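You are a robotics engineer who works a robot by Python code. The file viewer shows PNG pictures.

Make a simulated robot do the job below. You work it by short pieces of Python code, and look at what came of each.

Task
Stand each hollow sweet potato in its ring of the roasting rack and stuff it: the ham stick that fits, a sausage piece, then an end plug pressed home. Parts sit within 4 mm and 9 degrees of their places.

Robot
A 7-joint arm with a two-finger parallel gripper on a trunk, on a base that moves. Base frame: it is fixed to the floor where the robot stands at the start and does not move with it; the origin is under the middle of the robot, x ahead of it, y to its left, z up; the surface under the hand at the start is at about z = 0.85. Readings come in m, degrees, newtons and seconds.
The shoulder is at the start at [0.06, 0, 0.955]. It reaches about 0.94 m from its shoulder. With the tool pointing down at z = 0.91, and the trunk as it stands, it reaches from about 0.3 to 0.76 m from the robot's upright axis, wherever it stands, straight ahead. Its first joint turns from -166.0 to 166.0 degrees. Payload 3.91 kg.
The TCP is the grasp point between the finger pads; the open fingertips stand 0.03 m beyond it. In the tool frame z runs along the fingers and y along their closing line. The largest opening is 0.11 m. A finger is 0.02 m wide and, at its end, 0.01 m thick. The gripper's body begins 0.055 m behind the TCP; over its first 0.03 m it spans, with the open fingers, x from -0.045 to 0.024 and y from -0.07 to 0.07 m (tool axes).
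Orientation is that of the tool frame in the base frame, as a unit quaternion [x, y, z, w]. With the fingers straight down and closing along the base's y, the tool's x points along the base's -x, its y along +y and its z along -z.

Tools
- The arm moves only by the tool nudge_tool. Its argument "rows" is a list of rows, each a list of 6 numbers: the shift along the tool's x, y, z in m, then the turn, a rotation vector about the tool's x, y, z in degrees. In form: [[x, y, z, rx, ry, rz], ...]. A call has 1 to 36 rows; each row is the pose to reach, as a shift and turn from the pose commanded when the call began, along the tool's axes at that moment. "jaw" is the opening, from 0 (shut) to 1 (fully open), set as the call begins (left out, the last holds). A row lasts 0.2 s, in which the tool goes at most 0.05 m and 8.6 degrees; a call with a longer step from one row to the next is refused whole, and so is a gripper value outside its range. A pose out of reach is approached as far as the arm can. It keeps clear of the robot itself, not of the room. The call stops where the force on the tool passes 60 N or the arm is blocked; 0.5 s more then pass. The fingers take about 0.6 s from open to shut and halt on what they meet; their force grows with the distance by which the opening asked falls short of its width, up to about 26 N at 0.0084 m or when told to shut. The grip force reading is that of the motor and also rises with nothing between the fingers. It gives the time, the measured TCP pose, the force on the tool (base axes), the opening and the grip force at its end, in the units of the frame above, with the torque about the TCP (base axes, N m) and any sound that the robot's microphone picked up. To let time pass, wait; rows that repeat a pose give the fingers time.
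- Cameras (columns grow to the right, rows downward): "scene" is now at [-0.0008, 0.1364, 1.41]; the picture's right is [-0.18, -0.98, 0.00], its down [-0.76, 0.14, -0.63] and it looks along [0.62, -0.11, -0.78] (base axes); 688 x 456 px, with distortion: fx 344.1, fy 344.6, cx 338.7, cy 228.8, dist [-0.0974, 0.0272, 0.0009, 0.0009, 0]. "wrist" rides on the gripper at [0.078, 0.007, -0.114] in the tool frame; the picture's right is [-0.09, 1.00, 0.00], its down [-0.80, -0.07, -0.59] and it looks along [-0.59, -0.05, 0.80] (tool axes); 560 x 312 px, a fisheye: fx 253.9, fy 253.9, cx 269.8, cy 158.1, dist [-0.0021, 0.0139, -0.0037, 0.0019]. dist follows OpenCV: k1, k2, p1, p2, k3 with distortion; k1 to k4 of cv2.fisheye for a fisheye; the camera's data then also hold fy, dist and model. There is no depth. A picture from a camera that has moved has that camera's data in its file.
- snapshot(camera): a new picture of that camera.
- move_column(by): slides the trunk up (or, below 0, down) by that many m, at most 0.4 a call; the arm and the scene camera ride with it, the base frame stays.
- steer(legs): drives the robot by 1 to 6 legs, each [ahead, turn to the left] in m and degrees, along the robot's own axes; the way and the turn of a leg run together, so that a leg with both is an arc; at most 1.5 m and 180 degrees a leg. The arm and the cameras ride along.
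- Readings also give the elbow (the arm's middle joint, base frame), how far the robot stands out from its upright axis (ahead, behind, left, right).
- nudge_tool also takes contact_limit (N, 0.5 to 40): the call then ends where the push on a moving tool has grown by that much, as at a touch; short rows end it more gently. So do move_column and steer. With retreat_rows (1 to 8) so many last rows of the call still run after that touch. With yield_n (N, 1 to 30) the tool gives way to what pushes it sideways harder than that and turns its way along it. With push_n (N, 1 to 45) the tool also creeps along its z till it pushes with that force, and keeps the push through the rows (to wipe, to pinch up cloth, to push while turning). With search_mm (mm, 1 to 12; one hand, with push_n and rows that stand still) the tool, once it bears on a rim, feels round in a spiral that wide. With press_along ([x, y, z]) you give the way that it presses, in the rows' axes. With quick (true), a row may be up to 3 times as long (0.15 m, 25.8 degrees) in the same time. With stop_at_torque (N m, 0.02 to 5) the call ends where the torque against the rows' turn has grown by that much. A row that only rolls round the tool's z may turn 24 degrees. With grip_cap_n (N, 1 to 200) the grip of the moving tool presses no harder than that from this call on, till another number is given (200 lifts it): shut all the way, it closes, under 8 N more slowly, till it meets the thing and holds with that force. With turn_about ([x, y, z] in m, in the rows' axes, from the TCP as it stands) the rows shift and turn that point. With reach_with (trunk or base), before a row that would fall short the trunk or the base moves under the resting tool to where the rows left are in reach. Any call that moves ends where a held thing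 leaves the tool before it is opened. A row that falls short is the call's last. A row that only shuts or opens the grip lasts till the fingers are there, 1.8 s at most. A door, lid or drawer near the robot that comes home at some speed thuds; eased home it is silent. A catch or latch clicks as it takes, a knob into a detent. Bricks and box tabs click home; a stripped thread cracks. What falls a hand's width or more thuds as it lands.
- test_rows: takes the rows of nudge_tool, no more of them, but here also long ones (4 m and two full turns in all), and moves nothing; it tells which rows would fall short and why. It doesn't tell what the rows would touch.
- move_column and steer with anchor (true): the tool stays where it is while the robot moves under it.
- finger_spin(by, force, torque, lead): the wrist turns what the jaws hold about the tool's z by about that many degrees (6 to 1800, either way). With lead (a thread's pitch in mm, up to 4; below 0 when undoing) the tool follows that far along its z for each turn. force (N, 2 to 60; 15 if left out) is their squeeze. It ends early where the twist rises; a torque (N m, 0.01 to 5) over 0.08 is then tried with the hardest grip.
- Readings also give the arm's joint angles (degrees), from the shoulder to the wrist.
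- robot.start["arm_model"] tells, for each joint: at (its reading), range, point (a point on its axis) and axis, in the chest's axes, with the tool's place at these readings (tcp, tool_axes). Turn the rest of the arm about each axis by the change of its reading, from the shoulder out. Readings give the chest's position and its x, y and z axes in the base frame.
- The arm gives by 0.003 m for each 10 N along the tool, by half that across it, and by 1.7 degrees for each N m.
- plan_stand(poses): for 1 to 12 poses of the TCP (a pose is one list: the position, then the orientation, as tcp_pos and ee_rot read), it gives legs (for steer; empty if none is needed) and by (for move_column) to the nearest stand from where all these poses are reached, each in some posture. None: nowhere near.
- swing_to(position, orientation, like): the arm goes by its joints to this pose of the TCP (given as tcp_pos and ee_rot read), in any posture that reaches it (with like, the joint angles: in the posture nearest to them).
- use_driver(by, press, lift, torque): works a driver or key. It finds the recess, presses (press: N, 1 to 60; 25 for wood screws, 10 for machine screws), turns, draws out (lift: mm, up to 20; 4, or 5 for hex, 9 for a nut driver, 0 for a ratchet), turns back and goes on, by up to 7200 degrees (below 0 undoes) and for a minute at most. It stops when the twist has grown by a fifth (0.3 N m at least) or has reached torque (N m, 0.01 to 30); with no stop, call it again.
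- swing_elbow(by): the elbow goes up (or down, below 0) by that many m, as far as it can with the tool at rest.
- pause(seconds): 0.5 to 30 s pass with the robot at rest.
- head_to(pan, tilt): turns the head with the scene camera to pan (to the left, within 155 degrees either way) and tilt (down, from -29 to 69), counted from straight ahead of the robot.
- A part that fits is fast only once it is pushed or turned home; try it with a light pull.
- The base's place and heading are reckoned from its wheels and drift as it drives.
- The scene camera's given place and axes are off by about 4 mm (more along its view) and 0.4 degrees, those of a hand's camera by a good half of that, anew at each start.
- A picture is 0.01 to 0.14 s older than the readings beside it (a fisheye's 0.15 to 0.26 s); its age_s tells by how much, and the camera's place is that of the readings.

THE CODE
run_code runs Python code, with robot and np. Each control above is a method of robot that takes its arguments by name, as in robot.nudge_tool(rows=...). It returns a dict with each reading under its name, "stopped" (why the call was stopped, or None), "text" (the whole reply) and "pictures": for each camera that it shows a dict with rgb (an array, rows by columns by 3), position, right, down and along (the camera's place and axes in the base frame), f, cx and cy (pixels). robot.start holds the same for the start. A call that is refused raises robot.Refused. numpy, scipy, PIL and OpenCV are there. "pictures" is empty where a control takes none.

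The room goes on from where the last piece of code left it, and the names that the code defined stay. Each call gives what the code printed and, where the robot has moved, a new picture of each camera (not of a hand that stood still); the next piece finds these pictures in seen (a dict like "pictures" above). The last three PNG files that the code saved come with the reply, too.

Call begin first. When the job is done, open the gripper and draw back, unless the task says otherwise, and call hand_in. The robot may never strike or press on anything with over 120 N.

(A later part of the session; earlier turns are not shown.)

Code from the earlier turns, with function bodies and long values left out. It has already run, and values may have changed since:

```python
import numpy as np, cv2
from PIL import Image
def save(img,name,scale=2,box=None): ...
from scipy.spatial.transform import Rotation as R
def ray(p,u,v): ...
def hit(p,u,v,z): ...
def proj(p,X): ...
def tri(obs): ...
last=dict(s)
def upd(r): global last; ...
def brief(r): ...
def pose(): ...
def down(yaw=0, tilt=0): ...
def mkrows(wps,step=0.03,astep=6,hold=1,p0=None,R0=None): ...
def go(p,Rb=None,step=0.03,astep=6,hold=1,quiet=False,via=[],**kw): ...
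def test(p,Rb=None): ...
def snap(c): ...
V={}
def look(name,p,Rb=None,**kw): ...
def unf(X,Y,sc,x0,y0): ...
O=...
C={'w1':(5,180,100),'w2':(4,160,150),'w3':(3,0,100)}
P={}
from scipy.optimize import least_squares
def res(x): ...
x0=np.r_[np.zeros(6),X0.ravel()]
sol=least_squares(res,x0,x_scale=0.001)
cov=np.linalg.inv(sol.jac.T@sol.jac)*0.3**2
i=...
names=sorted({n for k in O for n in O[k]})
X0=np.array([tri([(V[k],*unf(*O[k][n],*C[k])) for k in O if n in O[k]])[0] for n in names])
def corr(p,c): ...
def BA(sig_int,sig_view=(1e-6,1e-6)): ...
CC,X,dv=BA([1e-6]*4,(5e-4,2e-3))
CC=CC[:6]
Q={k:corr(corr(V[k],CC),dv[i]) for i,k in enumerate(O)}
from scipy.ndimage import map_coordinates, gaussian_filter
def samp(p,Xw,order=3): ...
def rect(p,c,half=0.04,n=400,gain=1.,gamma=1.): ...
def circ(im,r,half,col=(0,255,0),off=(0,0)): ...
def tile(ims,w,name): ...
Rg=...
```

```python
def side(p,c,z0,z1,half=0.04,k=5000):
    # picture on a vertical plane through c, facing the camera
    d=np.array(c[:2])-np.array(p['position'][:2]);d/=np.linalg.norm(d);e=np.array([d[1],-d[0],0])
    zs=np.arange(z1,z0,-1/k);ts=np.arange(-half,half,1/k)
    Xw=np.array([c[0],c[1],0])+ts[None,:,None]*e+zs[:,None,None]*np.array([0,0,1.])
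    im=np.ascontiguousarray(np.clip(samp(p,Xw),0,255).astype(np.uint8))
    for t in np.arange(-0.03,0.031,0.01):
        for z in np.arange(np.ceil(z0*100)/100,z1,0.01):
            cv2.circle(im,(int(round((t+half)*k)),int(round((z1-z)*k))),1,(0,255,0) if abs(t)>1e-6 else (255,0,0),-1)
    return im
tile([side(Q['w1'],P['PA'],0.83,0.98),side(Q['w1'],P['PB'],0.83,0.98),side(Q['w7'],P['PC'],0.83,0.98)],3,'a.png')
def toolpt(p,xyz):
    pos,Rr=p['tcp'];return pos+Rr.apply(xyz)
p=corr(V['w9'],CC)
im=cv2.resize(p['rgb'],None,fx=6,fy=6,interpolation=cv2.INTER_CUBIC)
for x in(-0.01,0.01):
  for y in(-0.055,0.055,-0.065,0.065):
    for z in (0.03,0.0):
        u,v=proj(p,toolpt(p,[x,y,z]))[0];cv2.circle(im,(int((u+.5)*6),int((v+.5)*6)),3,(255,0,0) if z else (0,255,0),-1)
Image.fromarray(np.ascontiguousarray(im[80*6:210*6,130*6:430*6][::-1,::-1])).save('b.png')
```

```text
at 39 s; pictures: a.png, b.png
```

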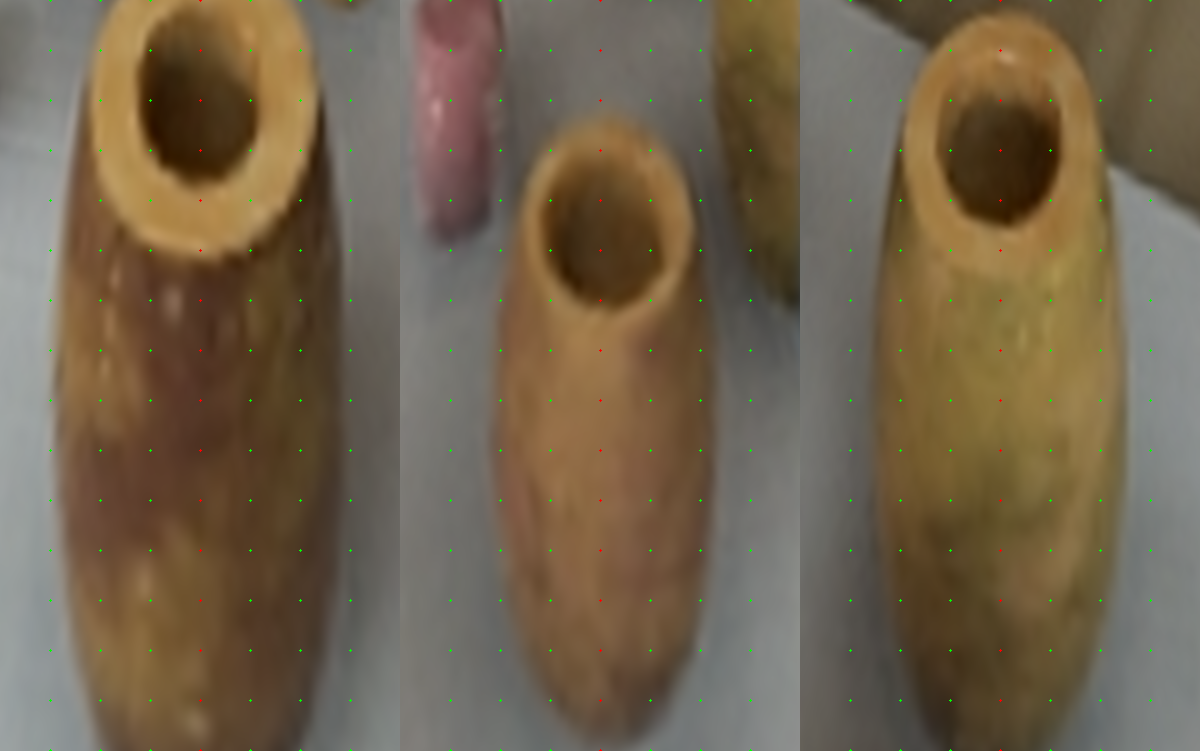

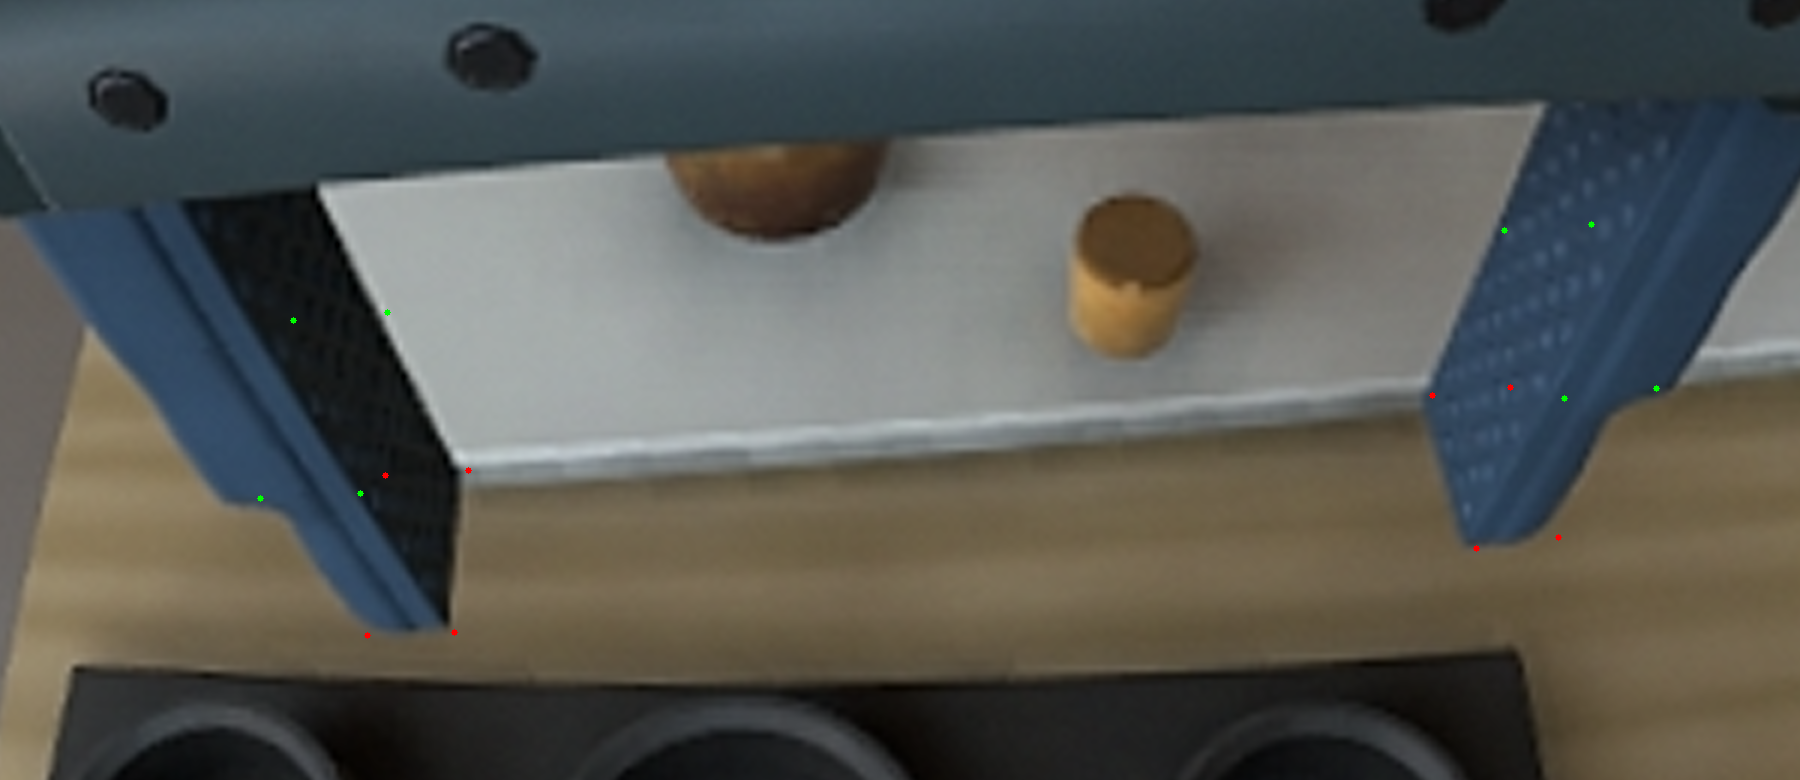

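```python
def unf2(X,Y): # from b.png above
    return (430*6-1-X+.5)/6-.5,(210*6-1-Y+.5)/6-.5
FT=[([0.01,0.055,0.03],unf2(449,627)),([-0.01,0.055,0.03],unf2(462,467)),([0.01,-0.055,0.03],unf2(1467,546)),([-0.01,-0.055,0.03],unf2(1424,396))]
for k in ['w3','w4','w5','w6','w9']:
    pos,Rr=V[k]['tcp'];print(k,Rr.inv().apply(V[k]['position']-pos),Rr.inv().apply(V[k]['along']),Rr.inv().apply(V[k]['right']))
ks=[k for k in V if 'tcp' in V[k]]
TC=dict(V['w9']);TC.pop('tcp')
for key in ['right','down','along']: TC[key]=np.mean([V[k]['tcp'][1].inv().apply(V[k][key]) for k in ks],0)
TC['position']=np.mean([V[k]['tcp'][1].inv().apply(V[k]['position']-V[k]['tcp'][0]) for k in ks],0)
def BA2():
    ks=list(O);nv=len(ks)
    def res(x):
        c=x[:6];dv=x[6:6+6*nv].reshape(nv,6);X=x[6+6*nv:].reshape(-1,3);out=[]
        for i,k in enumerate(ks):
            q=corr(corr(V[k],c),dv[i])
            ns=list(O[k]);uv=proj(q,X[[names.index(n) for n in ns]])
            out+=list((uv-np.array([unf(*O[k][n],*C[k]) for n in ns])).ravel())
        ft=(proj(corr(TC,c),np.array([f[0] for f in FT]))-np.array([f[1] for f in FT])).ravel()
        return np.r_[ft*0.7,out,c[:3]/0.003*0.3,c[3:6]/0.005*0.3,(dv[:,:3]/5e-4*.3).ravel(),(dv[:,3:]/2e-3*.3).ravel()]
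    sol=least_squares(res,np.r_[np.zeros(6+6*nv),X0.ravel()],x_scale=0.001)
    print(sol.cost,sol.fun[:8]/0.7,sol.x[:3]*1000,np.degrees(sol.x[3:6]))
    return sol.x[:6],dict(zip(names,sol.x[6+6*nv:].reshape(-1,3))),sol.x[6:6+6*nv].reshape(nv,6)
CC,X,dv=BA2()
for n in X: print(n,X[n],((X[n]-P[n])*1000).round(1))
P.update(X);Q={k:corr(corr(V[k],CC),dv[i]) for i,k in enumerate(O)}
for n in Rg:
    P[n],e=tri([(Q[k],*unf(*Rg[n][k],*C[k])) for k in Rg[n]]);print(n,P[n],e)
TCc=corr(TC,CC)
def fine(p,Rb,tol=0.0005,n=3,**kw):
    p=np.array(p,float)
    for i in range(n):
        p0,R0=pose();e=p-p0;a=np.degrees((R0.inv()*Rb).magnitude())
        if np.linalg.norm(e)<tol and a<0.35: break
        go(p,Rb,hold=2,quiet=True,**kw)
    p0,R0=pose();print('fine',i,'err mm',((p0-p)*1000).round(1),'deg',np.degrees((R0*Rb.inv()).as_rotvec()).round(2),'F',last.get('mean force',last['ft_force']))
def wsnap(name=None):
    p=corr(snap('wrist'),CC);p['tcp']=pose()
    if name: V[name]=p
    return p
tA=np.array([P['PA'][0],P['PA'][1],1.01])
go(tA,down(0),via=[([0.36,0.12,1.03],down(0))],jaw=0.8,hold=2)
fine(tA,down(0))
p=wsnap();tile([circ(circ(rect(p,P['PA'],0.03),0.012,0.03),0.0225,0.03,(255,0,0))],1,'a.png')
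```

```text
w3 [ 0.0765  0.0072 -0.1133] [-0.5917 -0.0522  0.8046] [-0.0874  0.9962  0.0004]
w4 [ 0.0757  0.0078 -0.1136] [-0.5905 -0.0496  0.8057] [-0.0851  0.9963 -0.001 ]
w5 [ 0.0787  0.0049 -0.1146] [-0.5915 -0.0521  0.8047] [-0.0883  0.9961 -0.0003]
w6 [ 0.0783  0.0073 -0.1137] [-0.5917 -0.053   0.8043] [-0.0861  0.9963  0.0024]
w9 [ 0.0762  0.0074 -0.113 ] [-0.5915 -0.0513  0.8047] [-0.088   0.9962 -0.0011]
8.723852132600147 [-0.0874 -0.0657 -0.2894  0.0907  0.1261  0.0019  0.2157  0.3632] [-0.6563 -0.1474 -0.3189] [0.2026 0.173  0.1138]
G1 [0.5526 0.1473 0.8861] [-0.  -0.1  0.5]
G2 [0.5952 0.0357 0.8864] [0.  0.1 0.5]
G3 [0.443  0.0002 0.8852] [ 0.2 -0.   0.5]
H1 [0.5931 0.1092 0.8801] [-0.  -0.   0.5]
H2 [ 0.4569 -0.1267  0.891 ] [0.3 0.1 0.4]
H3 [ 0.5909 -0.0387  0.9074] [0.1 0.2 0.5]
PA [0.4928 0.0706 0.9624] [ 0.1 -0.   0.5]
PB [ 0.5152 -0.0439  0.9374] [0.1 0.1 0.6]
PC [ 0.5468 -0.1155  0.9529] [0.2 0.2 0.4]
S1 [0.5523 0.0857 0.8846] [ 0.  -0.   0.5]
S2 [0.6326 0.0626 0.886 ] [0.  0.1 0.3]
S3 [ 0.628  -0.118   0.8872] [0.1 0.3 0.5]
kfl [0.379  0.2216 0.8534] [ 0.1 -0.2  0.4]
kfr [ 0.3611 -0.0653  0.8535] [ 0.3 -0.   0.5]
knl [0.2918 0.2263 0.8551] [ 0.2 -0.3  0.4]
knr [ 0.2745 -0.0595  0.8552] [ 0.4 -0.1  0.5]
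tbl [0.4215 0.1908 0.8564] [ 0.1 -0.2  0.4]
tbr [ 0.4211 -0.185   0.8578] [0.4 0.2 0.5]
ttl [0.6509 0.1844 0.8689] [-0.3 -0.2  0.7]
ttr [ 0.6565 -0.1845  0.859 ] [0.3 0.2 0.2]
R1 [0.3323 0.1747 0.8744] [[-0.0, 0.3], [0.6, 0.2], [0.1, -0.5]]
R2 [0.3268 0.0811 0.8759] [[0.9, 0.6], [0.7, 0.1], [0.1, -0.2], [0.0, -1.1]]
R3 [ 0.3213 -0.0142  0.8748] [[-0.1, 0.1], [0.2, -0.1], [-0.1, 0.1]]
t 40.9 pos [0.4946, 0.0696, 1.0073] rot [0.001, 1.0, 0.0, -0.001] F [-0.4, 0.5, 0.0] M [0.02, 0.0, -0.03] open 0.0881 gf 0.1 stop None
fine 2 err mm [-0.4  1.6 -0.1] deg [ 0.    0.   -0.23] F [-0.09, 0.26, -0.24]
at 43 s; pictures: scene, wrist, a.png
```

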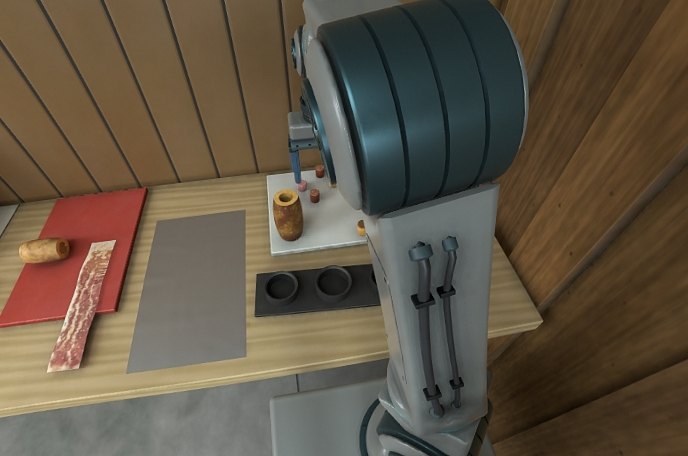

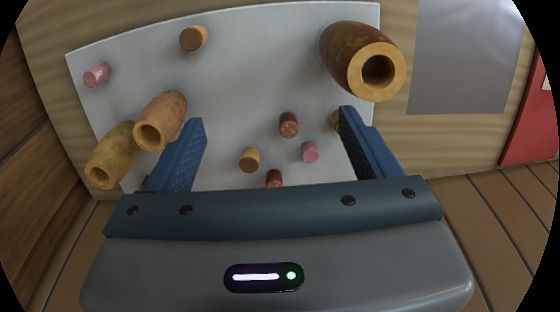

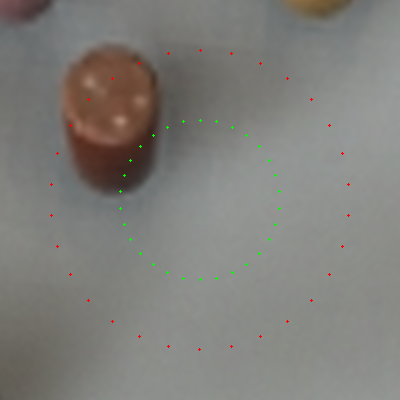

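```python
print(last['text'])
r=upd(robot.pause(seconds=2));print(r['text'])
p=wsnap('x1')
save(p['rgb'][::-1,::-1],'a.png',3,(0,100,560,312))
print(hit(p,377,70,P['PA'][2]))
tile([circ(rect(p,P[n],0.03,240),0.011,0.03) for n in 'PB PC G2 G3 H1 H2 S1 S2'.split()],4,'b.png')
```

```text
clock: 43.0
tcp_pos: [0.4924, 0.0722, 1.0099]
ee_rot: [0.002, 1.0, 0.0, 0.0]
ft_force: [-1.4, -0.5, -0.2]
mean force: [-0.09, 0.26, -0.24]
moment: [0.0, 0.0, -0.02]
opening: 0.0881
grip_force: 0.0
joint angles: [-48.4, 13.5, -45.7, 104.0, 10.4, 66.9, -0.4]
elbow: [0.1549, 0.0668, 1.3185]
joints allow a turn about the tool's z of: [220.0, -180.0]
trunk travel left (down, up): [-0.4, 0.21]
robot x, y, heading: [-0.0016, 0.0004, -0.1]
stands out: [0.538, 0.25, 0.258, 0.258]
chest position: [-0.0002, 0.0011, 0.9554]
chest axes: [[1.0, 0.0, 0.0], [0.0, 1.0, -0.0001], [0.0, 0.0001, 1.0]]
head pan, tilt: [-10.0, 50.0]
clock: 45.0
tcp_pos: [0.4924, 0.0724, 1.0099]
ee_rot: [0.002, 1.0, 0.0, 0.0]
ft_force: [0.5, 0.5, -0.8]
mean force: [0.04, 0.09, -0.15]
moment: [-0.03, -0.02, -0.01]
opening: 0.0881
grip_force: 0.0
joint angles: [-48.4, 13.5, -45.7, 104.0, 10.4, 66.9, -0.4]
elbow: [0.1549, 0.0668, 1.3185]
trunk travel left (down, up): [-0.4, 0.21]
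robot x, y, heading: [-0.0016, 0.0004, -0.1]
stands out: [0.538, 0.25, 0.258, 0.258]
chest position: [-0.0002, 0.0011, 0.9554]
chest axes: [[1.0, 0.0, 0.0], [0.0, 1.0, -0.0001], [0.0, 0.0001, 1.0]]
head pan, tilt: [-10.0, 50.0]
[0.4657 0.148  0.9624]
at 45 s; pictures: scene, wrist, a.png, b.png
```

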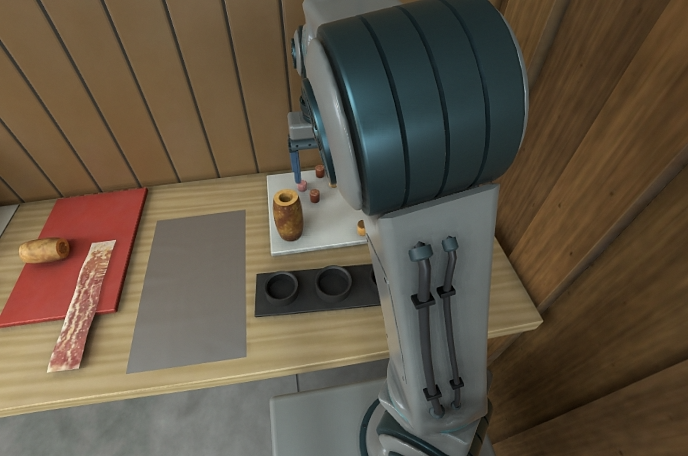

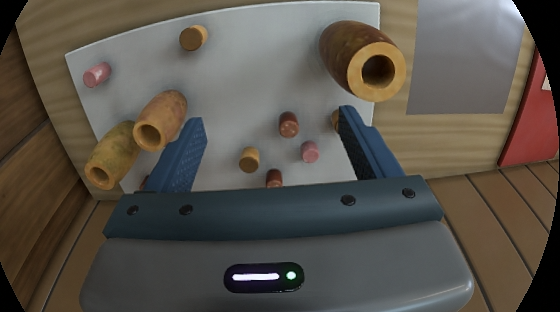

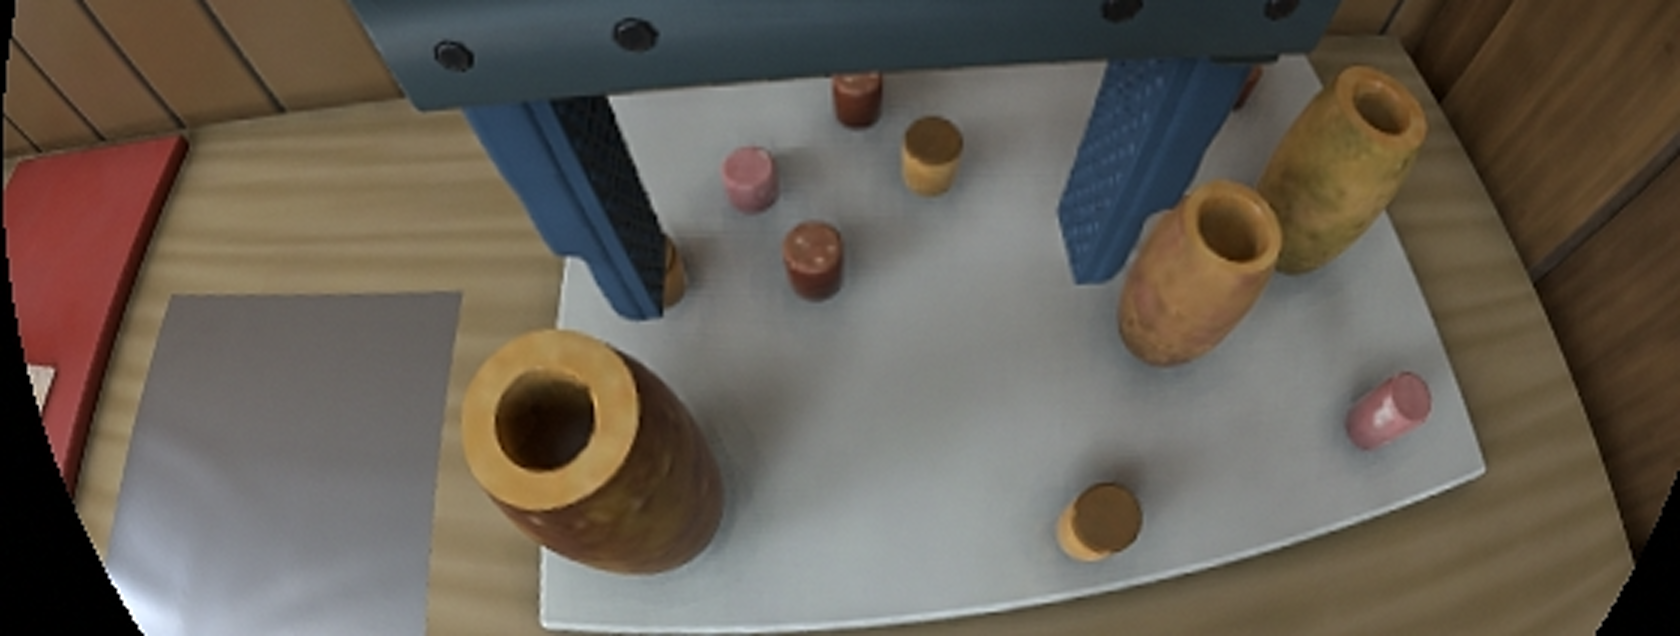

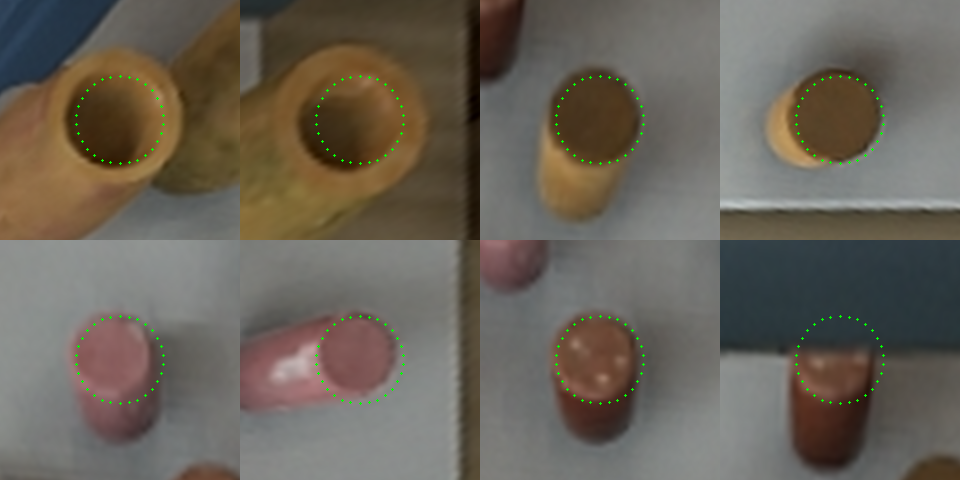

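```python
for i in range(2):
    r=robot.snapshot(camera='wrist');print(r['text'][:300]);p=r['pictures']['wrist'];pos,Rr=pose()
    print(p['position'],Rr.inv().apply(p['position']-pos),p['age_s'])
for k in [k for k in V if 'tcp' in V[k] and k[0]=='w']:
    pos,Rr=V[k]['tcp'];print(k,((V[k]['position']-pos-Rr.apply(TC['position']))*1000).round(1))
def camfromtcp(p):
    q=dict(p);pos,Rr=p['tcp']
    q['position']=pos+Rr.apply(TC['position'])
    for key in['right','down','along']: q[key]=Rr.apply(TC[key])
    return q
Vs=dict(V);Os=dict(O)
O={k:Os[k] for k in Os if 'tcp' in V[k]}
print('given');c,X_,dv_=BA([1e-6]*4)
for k in O: V[k]=camfromtcp(Vs[k])
print('from tcp');c,X_,dv_=BA([1e-6]*4)
V=Vs;O=Os
```

```text
taken
[0.4159 0.0788 1.1236] [ 0.0765  0.0061 -0.1137] 0.17
taken
[0.4159 0.0788 1.1236] [ 0.0765  0.0061 -0.1137] 0.17
w3 [ 0.9  0.4 -0.5]
w4 [-0.  2.  0.]
w5 [ 2.1 -0.9  1.1]
w6 [-0.9  0.5  0.2]
w7 [-0.7  0.6 -0.5]
w8 [ 0.5  0.6 -0.6]
w9 [ 1.2  0.6 -0.5]
w10 [-0.3 -0.7  0.5]
given
rms 0.4965522151476572 cost 19.06367601593753 [-0.3584  0.4652 -2.839 ] [0.1222 0.0327 0.2208] [0. 0. 0. 0.]
from tcp
rms 0.5288531822469796 cost 21.74236022046057 [-0.7013  1.2203 -6.0209] [-0.0139  0.162  -0.0126] [-0.  0.  0. -0.]
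at 45 s; pictures: none, as the robot has not moved
```

```python
cmd=pose()
log=[]
def mv(p,Rb=None,step=0.03,astep=6,hold=2,via=[],quiet=False,tail=[],**kw):
    global cmd
    p=np.array(p,float)
    if Rb is None: Rb=cmd[1]
    rows=mkrows(list(via)+[(p,Rb)],step,astep,hold,cmd[0],cmd[1])
    assert len(rows)<=36,len(rows)
    r=upd(robot.nudge_tool(rows=rows,**kw))
    pm,Rm=pose()
    if r['stopped'] or 'push_n' in kw or 'yield_n' in kw: cmd=(pm,Rb if np.degrees((Rm*Rb.inv()).magnitude())<0.8 else Rm)
    else: cmd=(p,Rb)
    e=(pm-p)*1000;a=np.degrees((Rm*Rb.inv()).as_rotvec());log.append(np.r_[e,a])
    if not quiet or r['stopped']:
        print('t',r['clock'],'pos',pm,'err',e.round(1),a.round(2),'F',r.get('mean force',r['ft_force']),'M',r['moment'],'open',r['opening'],'gf',r['grip_force'],'stop',r['stopped'])
    known=('clock','tcp_pos','ee_rot','ft_force','mean force','moment','opening','grip_force','joint','elbow','trunk','robot x','stands','chest','head')
    for l in r['text'].split('\n'):
        if not l.startswith(known): print('   >>',l)
    return r
def wsnap(name=None):
    g=snap('wrist');g['tcp']=pose();t=camfromtcp(g)
    p=dict(g)
    for key in['position','right','down','along']: p[key]=(g[key]+t[key])/2
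    p=corr(p,CC)
    M=np.stack([p['right'],p['down'],p['along']],1);Mt=np.stack([TCc['right'],TCc['down'],TCc['along']],1)
    Rr=R.from_matrix(M@Mt.T);p['tcp']=(p['position']-Rr.apply(TCc['position']),Rr);p['cmd']=cmd
    if name: V[name]=p
    return p
def fitc(p,c,r,win=0.003,freer=True,arc=None,it=3):
    c=np.array(c,float);r0=r
    for k in range(it):
        an=np.radians(np.arange(0,360,5)) if arc is None else np.radians(np.arange(arc[0],arc[1],4))
        rs=r+np.linspace(-win,win,41)
        Xw=c+np.stack([np.cos(an)[:,None]*rs,np.sin(an)[:,None]*rs,0*an[:,None]*rs],-1)
        I=np.sqrt(np.clip(samp(p,Xw),0,None))
        g=np.linalg.norm(np.gradient(gaussian_filter(I,(0.7,1.5,0),mode='nearest'),axis=1),axis=2)
        j=g[:,2:-2].argmax(1)+2;w=g[np.arange(len(an)),j];w=np.minimum(w/np.median(w),1.0)*((j>2)&(j<38))
        pts=c[:2]+np.stack([np.cos(an),np.sin(an)],1)*rs[j][:,None]
        f=lambda x:np.r_[w*(np.linalg.norm(pts-x[:2],axis=1)-x[2])*1000,(x[2]-r0)*(100 if freer else 2e4)]
        so=least_squares(f,np.r_[c[:2],r],loss='cauchy',f_scale=0.3,x_scale=0.001)
        c[:2]=so.x[:2];r=so.x[2];win=max(win*0.6,0.0012)
    return c,r,float(np.median(np.abs(so.fun)))
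def intool(p,Xw):
    return p['tcp'][1].inv().apply(Xw-p['tcp'][0])
c,r_,q=fitc(V['x1'],[0.4657,0.148,0.9624],0.0225);print(c,r_,q)
P['PA']=c
mv([c[0],c[1],1.01],down(0))
for i in range(4):
    p=wsnap();c,r_,q=fitc(p,P['PA'],0.0225);print(c,r_,q,'tool',(intool(p,c)*1000).round(2),'tcp',p['tcp'][0])
    if i<3: mv(cmd[0]+[[0.001,0,0],[0,0.001,0],[-0.001,-0.001,0]][i])
tile([circ(circ(rect(p,c,0.03),0.012,0.03),r_,0.03,(255,0,0))],1,'a.png')
```

```text
[0.4679 0.1486 0.9624] 0.022576395227281797 0.16267139769536934
t 46.2 pos [0.4696 0.1485 1.0099] err [ 1.7 -0.1 -0.1] [-0.11 -0.11 -0.23] F [-0.33, 0.48, 0.2] M [0.03, 0.01, 0.04] open 0.0881 gf 0.0 stop None
[0.4677 0.1464 0.9624] 0.022496472981983217 0.134057065330962 tool [ 1.87 -1.37 47.87] tcp [0.4695 0.1478 1.0103]
t 46.9 pos [0.4695 0.1488 1.0117] err [0.6 0.2 1.7] [ 0.    0.   -0.23] F [0.22, -0.19, 0.0] M [0.0, 0.02, -0.01] open 0.0881 gf 0.1 stop None
[0.4679 0.1481 0.9624] 0.022541765267729927 0.15188216473927182 tool [ 1.67 -0.4  48.95] tcp [0.4696 0.1485 1.0113]
t 47.8 pos [0.4689 0.148  1.0105] err [-0.  -1.6  0.5] [ 0.    0.   -0.23] F [-0.39, 0.26, -0.07] M [-0.01, 0.01, 0.0] open 0.0881 gf 0.0 stop None
[0.4669 0.1478 0.9624] 0.02230045631759514 0.14900363052943483 tool [ 1.72 -0.84 47.55] tcp [0.4686 0.1486 1.01  ]
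t 48.5 pos [0.467  0.1476 1.0111] err [-0.9 -1.   1.1] [ 0.   -0.11 -0.23] F [0.2, -0.11, -0.04] M [-0.01, 0.01, 0.0] open 0.0881 gf 0.0 stop None
[0.468  0.1474 0.9624] 0.022513216030776956 0.148561874572132 tool [-0.43 -0.31 48.67] tcp [0.4674 0.1477 1.0111]
at 49 s; pictures: scene, wrist, a.png
```

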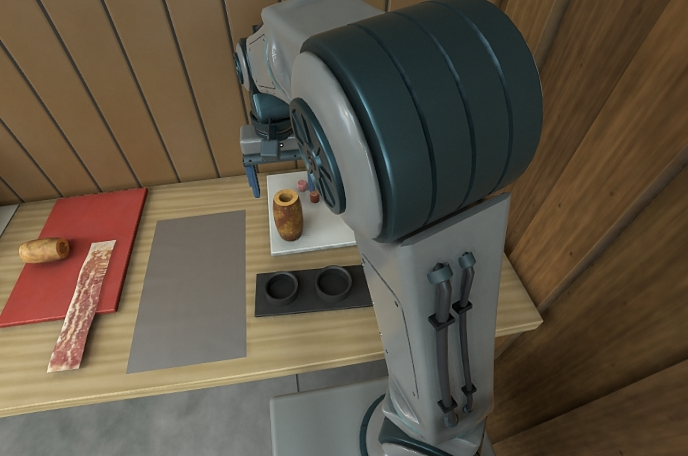

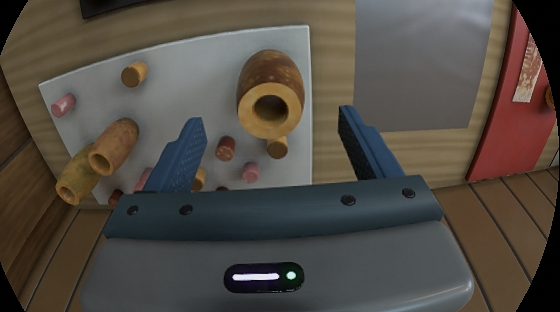

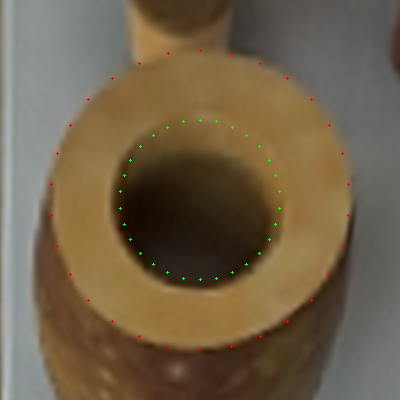

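```python
P['PA']=np.array([0.4677,0.1477,0.9624])
mv([0.4679,0.1480,0.925],down(0),step=0.02,contact_limit=4)
p=wsnap();save(p['rgb'][::-1,::-1],'a.png',3,(100,60,460,312))
```

```text
t 52.5 pos [0.4656 0.1461 0.9258] err [-2.3 -1.9  0.8] [ 0.    0.   -0.23] F [0.43, -0.36, -0.27] M [-0.02, 0.01, 0.01] open 0.0881 gf 0.0 stop None
at 53 s; pictures: scene, wrist, a.png
```

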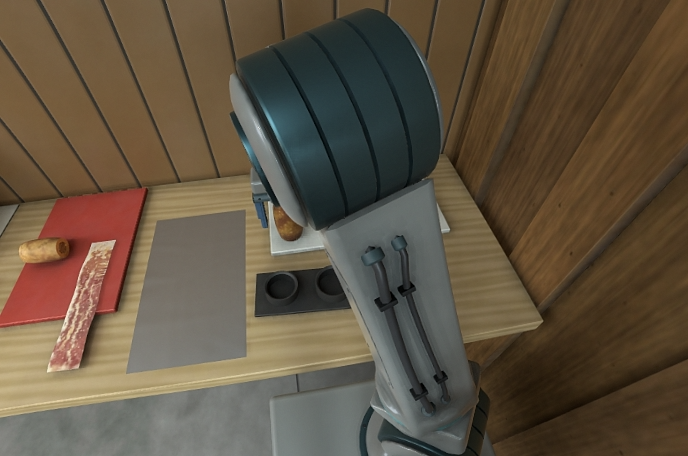

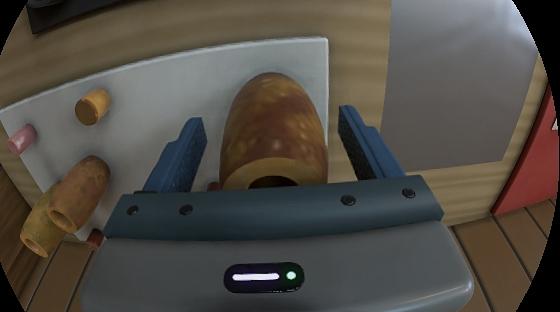

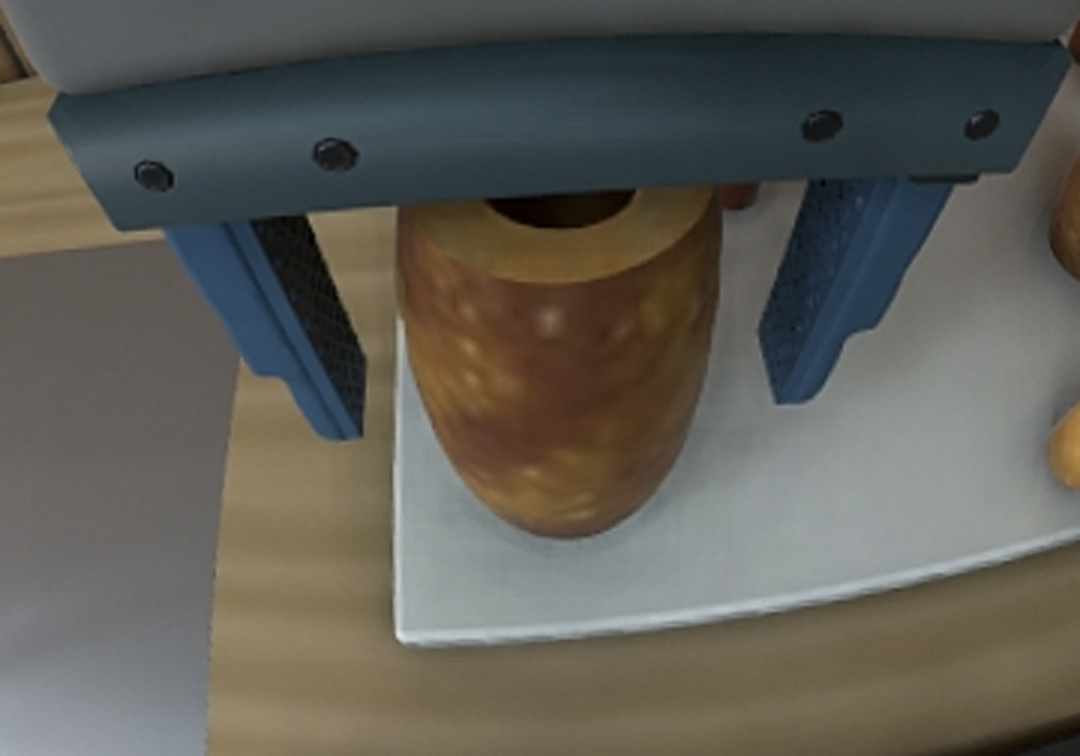

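```python
c,r_,q=fitc(p,P['PA'],0.0225,freer=False,arc=(125,235));print(c,r_,q,intool(p,c)*1000,p['tcp'][0])
d=c[:2]-p['tcp'][0][:2]
mv(cmd[0]+np.r_[d,0]*0.8,hold=3)
p=wsnap();c,r_,q=fitc(p,P['PA'],0.0225,freer=False,arc=(125,235));print(c,r_,q,intool(p,c)*1000,p['tcp'][0])
mv(cmd[0],jaw=0.0,grip_cap_n=18,hold=5)
p=wsnap();c,r_,q=fitc(p,P['PA'],0.0225,freer=False,arc=(125,235));print(c,r_,q,intool(p,c)*1000,p['tcp'][0])
zgrip=p['tcp'][0][2]
mv(cmd[0]+[0,0,0.06],step=0.015,hold=4)
p=wsnap();save(p['rgb'][::-1,::-1],'a.png',3,(100,60,460,312))
c,r_,q=fitc(p,p['tcp'][0]+[0,0,0.9624-zgrip],0.0225,freer=False,arc=(125,235));print(c,r_,q,intool(p,c)*1000,p['tcp'][0])
```

```text
[0.4669 0.1476 0.9624] 0.022500228634215004 0.06285996237381103 [ -0.3302   1.5786 -36.9075] [0.4666 0.146  0.9255]
t 53.4 pos [0.4674 0.1492 0.9262] err [-0.8 -0.1  1.2] [ 0.    0.   -0.23] F [0.35, -0.09, 0.23] M [0.01, -0.01, 0.04] open 0.0881 gf 0.0 stop None
[0.468  0.1483 0.9624] 0.022500244827248946 0.06229739675272378 [ -0.3317  -0.4808 -36.7453] [0.4677 0.1488 0.9257]
t 55.8 pos [0.4674 0.149  0.9259] err [-0.8 -0.3  0.9] [0.   0.11 0.11] F [-0.07, -0.14, 0.3] M [0.04, 0.0, 0.0] open 0.0566 gf 15.9 stop None
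[0.4682 0.1492 0.9624] 0.022500250670645733 0.04504612468846802 [ -0.4862   0.4646 -36.4746] [0.4677 0.1488 0.9259]
t 57.7 pos [0.467  0.1478 0.9864] err [-1.2 -1.5  1.4] [0.   0.11 0.11] F [-0.11, -0.2, -2.0] M [-0.03, -0.02, 0.01] open 0.0566 gf 15.8 stop None
[0.4672 0.1486 1.0231] 0.02250029785602964 0.06182412028046072 [ -0.5109   0.3824 -36.4746] [0.4667 0.1482 0.9866]
at 58 s; pictures: scene, wrist, a.png
```

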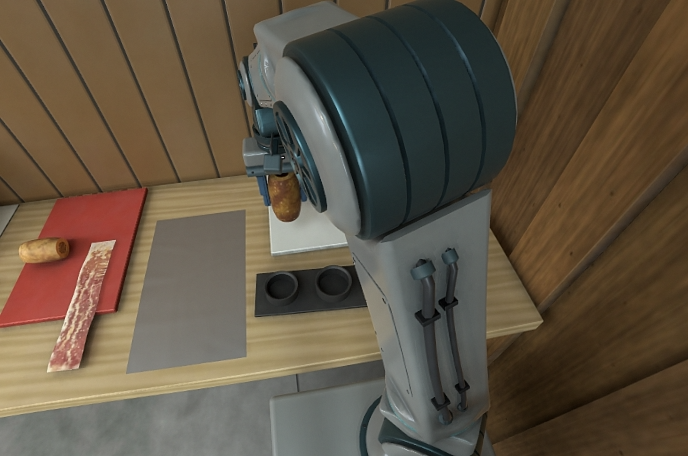

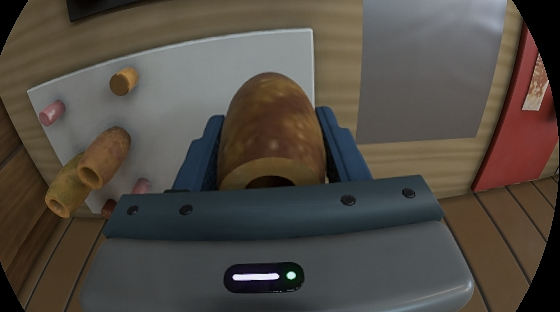

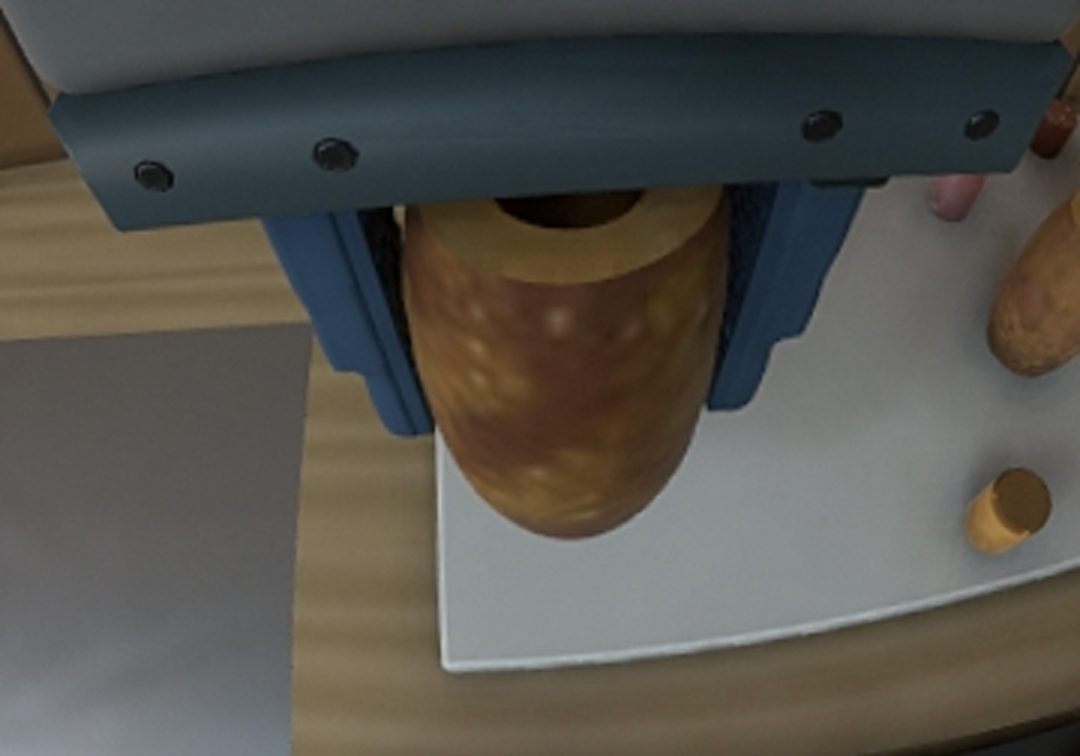

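```python
def ringview(p,n,r,name='a.png'):
    tile([circ(circ(rect(p,P[n],0.045,540,gain=2.2),r,0.045),r+0.005,0.045,(255,0,0)),cv2.resize(np.ascontiguousarray(p['rgb'][0:180,180:360][::-1,::-1]),None,fx=3,fy=3,interpolation=cv2.INTER_CUBIC)],2,name)
mv([P['R2'][0],P['R2'][1],0.986],down(0),step=0.02,hold=3)
p=wsnap();print(p['tcp'][0]);ringview(p,'R2',0.0275)
```

```text
t 60.0 pos [0.3241 0.079  0.9897] err [-2.7 -2.1  3.7] [0.   0.11 0.11] F [-0.4, -0.33, -2.21] M [0.0, 0.02, 0.02] open 0.0566 gf 15.2 stop None
[0.3244 0.0787 0.9892]
at 60 s; pictures: scene, wrist, a.png
```

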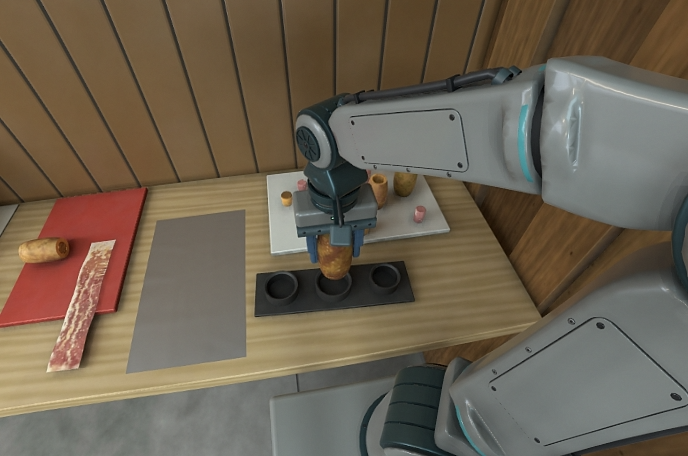

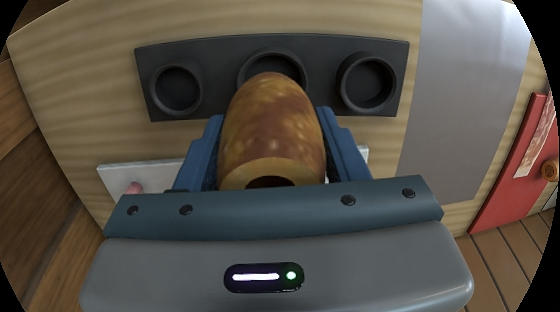

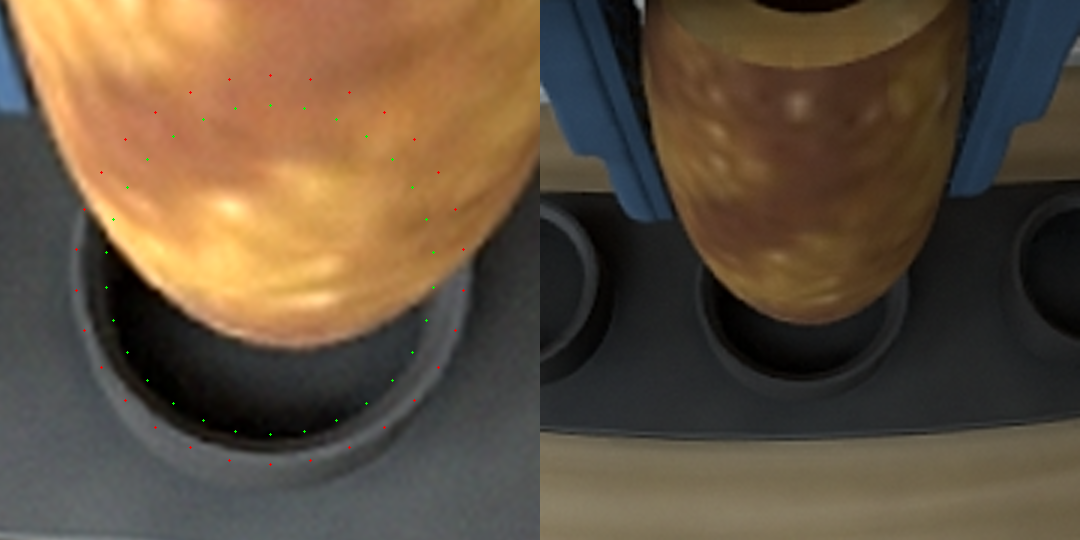

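```python
def servo(t,tol=0.0008,n=4,gain=0.8,usez=True):
    t=np.array(t,float)
    for i in range(n+1):
        p=wsnap();e=t-p['tcp'][0]
        if not usez: e[2]=0
        if np.abs(e[:2]).max()<tol and abs(e[2])<1.5*tol or i==n: break
        mv(cmd[0]+e*gain,hold=3,quiet=True)
    print('servo',i,'left',(e*1000).round(1),'cmd-target',((cmd[0]-t)*1000).round(1),'F',last.get('mean force'))
    return p
t=np.array([P['R2'][0]-0.0005,P['R2'][1]-0.0003,0.952])
mv(cmd[0]+(t-p['tcp'][0]),step=0.012,hold=3)
p=servo(t)
mv(cmd[0]+[0,0,-0.012],step=0.003,contact_limit=3)
p=wsnap();print(p['tcp'][0]);ringview(p,'R2',0.0275)
```

```text
t 61.5 pos [0.3266 0.0803 0.9498] err [-2.2 -2.8  1. ] [0.   0.11 0.11] F [0.45, 0.23, -2.13] M [0.0, -0.03, -0.01] open 0.0566 gf 15.8 stop None
servo 3 left [-0.2 -0.5  0.6] cmd-target [ 1.   1.4 -1.3] F [0.65, -0.2, -1.96]
t 65.8 pos [0.3273 0.0803 0.9397] err [-0.1 -1.8  1. ] [0.   0.11 0.11] F [-0.05, 0.1, -2.23] M [-0.03, 0.01, 0.02] open 0.0566 gf 15.6 stop None
[0.3273 0.0804 0.9403]
at 66 s; pictures: scene, wrist, a.png
```

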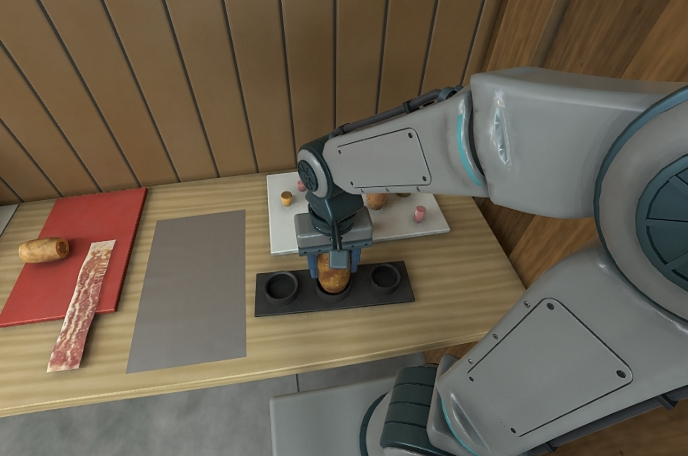

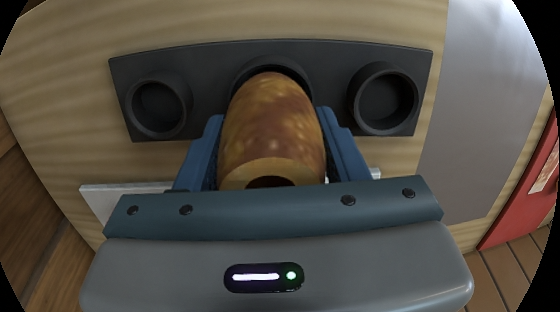

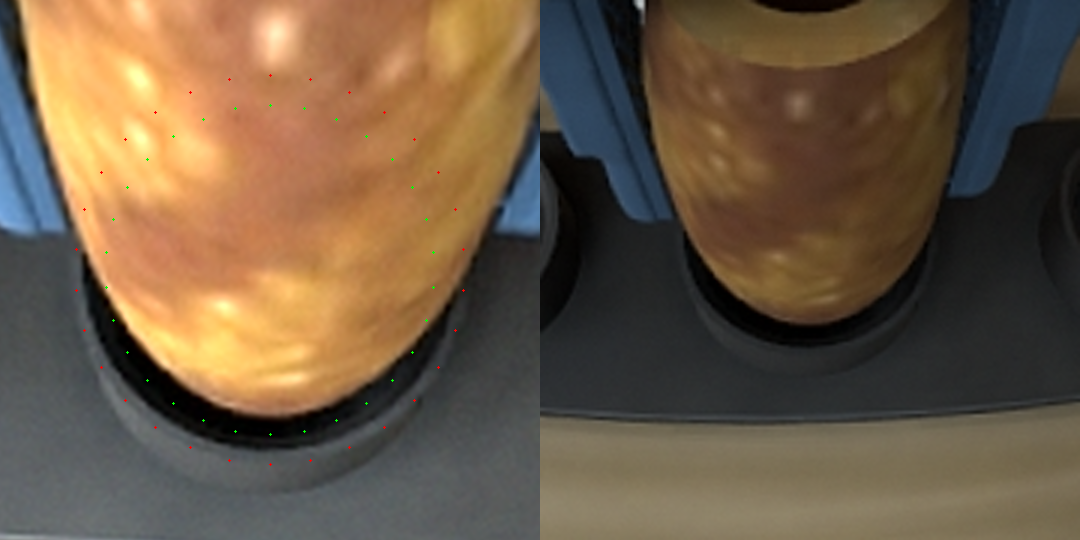

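```python
mv(cmd[0]+[-0.0007,0.0003,-0.023],step=0.002,contact_limit=3)
p=wsnap();print(p['tcp'][0]);ringview(p,'R2',0.0275)
```

```text
t 68.4 pos [0.3261 0.0792 0.9245] err [-0.6 -3.2  8.8] [0.   0.11 0.11] F [-0.2, -0.6, -1.5] M [-0.02, 0.03, 0.01] open 0.0566 gf 15.4 stop stopped in row 10: the force on the tool changed by as much as was asked; the commanded pose now lies on the row's line, as far along as the tool got
   >> stopped in row 10: the force on the tool changed by as much as was asked; the commanded pose now lies on the row's line, as far along as the tool got
[0.3263 0.08   0.9244]
at 68 s; pictures: scene, wrist, a.png
```

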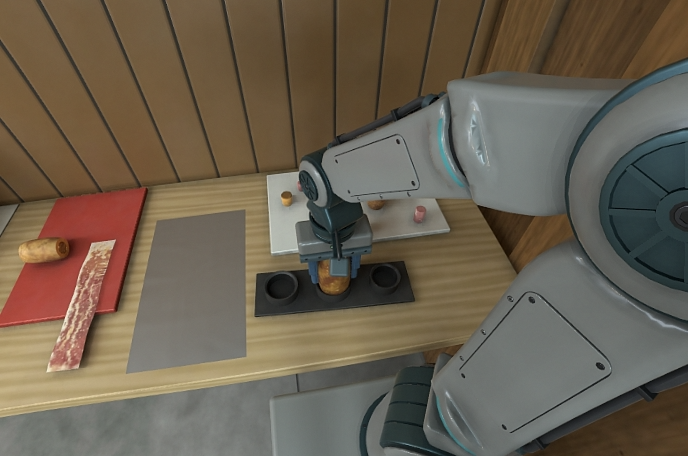

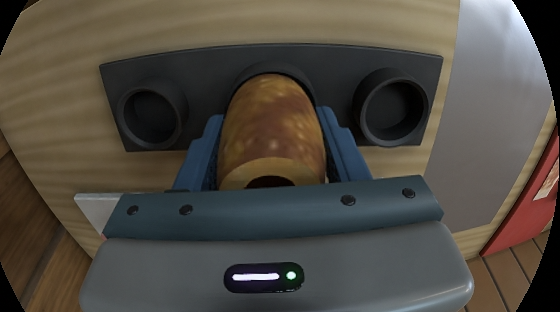

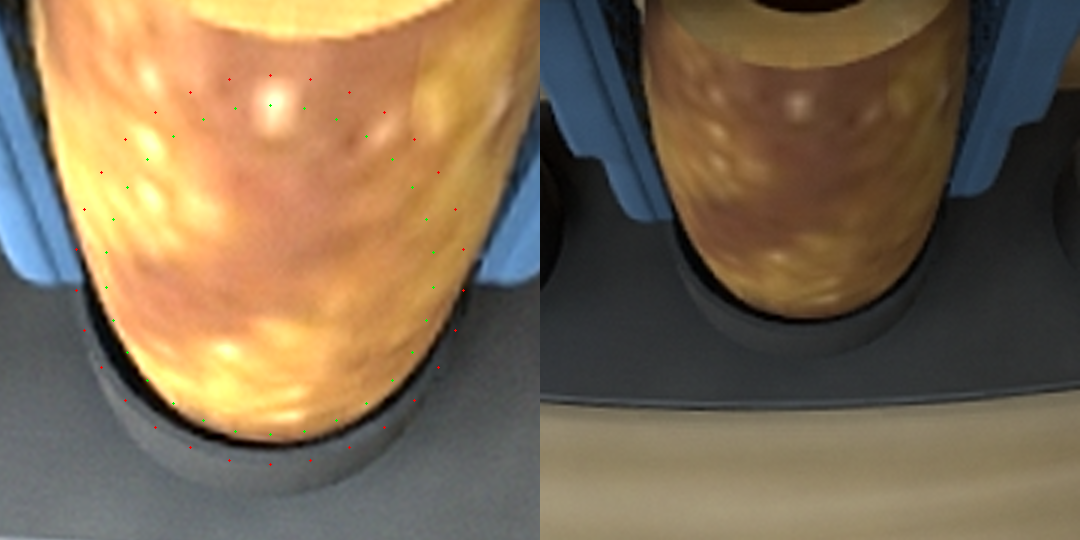

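```python
cmd=(np.array([0.3269,0.0823,0.9245]),cmd[1])
def mv(p,Rb=None,step=0.03,astep=6,hold=2,via=[],quiet=False,**kw):
    global cmd
    p=np.array(p,float)
    if Rb is None: Rb=cmd[1]
    rows=mkrows(list(via)+[(p,Rb)],step,astep,hold,cmd[0],cmd[1])
    assert len(rows)<=36,len(rows)
    r=upd(robot.nudge_tool(rows=rows,**kw))
    pm,Rm=pose();d=p-cmd[0]
    if r['stopped'] and "row's line" in r['stopped'] and not via and np.linalg.norm(d)>1e-6:
        cmd=(cmd[0]+d*np.dot(pm-cmd[0],d)/np.dot(d,d),Rb)
    elif r['stopped'] or 'push_n' in kw or 'yield_n' in kw: cmd=(pm,Rb if np.degrees((Rm*Rb.inv()).magnitude())<0.8 else Rm)
    else: cmd=(p,Rb)
    e=(pm-p)*1000;a=np.degrees((Rm*Rb.inv()).as_rotvec());log.append(np.r_[e,a])
    if not quiet or r['stopped']:
        print('t',r['clock'],'pos',pm,'err',e.round(1),a.round(2),'F',r.get('mean force',r['ft_force']),'M',r['moment'],'open',r['opening'],'gf',r['grip_force'])
    known=('clock','tcp_pos','ee_rot','ft_force','mean force','moment','opening','grip_force','joint','elbow','trunk','robot x','stands','chest','head')
    for l in r['text'].split('\n'):
        if not l.startswith(known): print('   >>',l)
    return r
mv(cmd[0]+[0,0,-0.0007],hold=4)
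mv(cmd[0],jaw=0.75,hold=4)
mv(cmd[0]+[0,0,0.09],step=0.015,hold=3)
p=wsnap();c,r_,q=fitc(p,[0.3268,0.081,0.961],0.0225);print(c,r_,q,p['tcp'][0])
tile([circ(circ(rect(p,c,0.03),0.012,0.03),r_,0.03,(255,0,0))],1,'a.png')
```

```text
t 69.4 pos [0.3258 0.0809 0.9237] err [-1.1 -1.4 -0.1] [0.   0.11 0.11] F [0.02, 0.05, -2.08] M [-0.01, 0.04, 0.04] open 0.0566 gf 15.9
t 70.8 pos [0.3258 0.081  0.9236] err [-1.1 -1.3 -0.2] [0.   0.11 0.11] F [0.13, 0.05, -0.56] M [-0.02, 0.02, -0.02] open 0.0826 gf 0.1
t 72.9 pos [0.3248 0.0803 1.0129] err [-2.1 -2.  -0.9] [0.   0.11 0.11] F [0.0, 0.04, 0.57] M [0.01, -0.01, 0.02] open 0.0826 gf 0.0
[0.3245 0.0801 0.961 ] 0.02214930234828072 0.11816764819094772 [0.3254 0.08   1.0131]
at 73 s; pictures: scene, wrist, a.png
```

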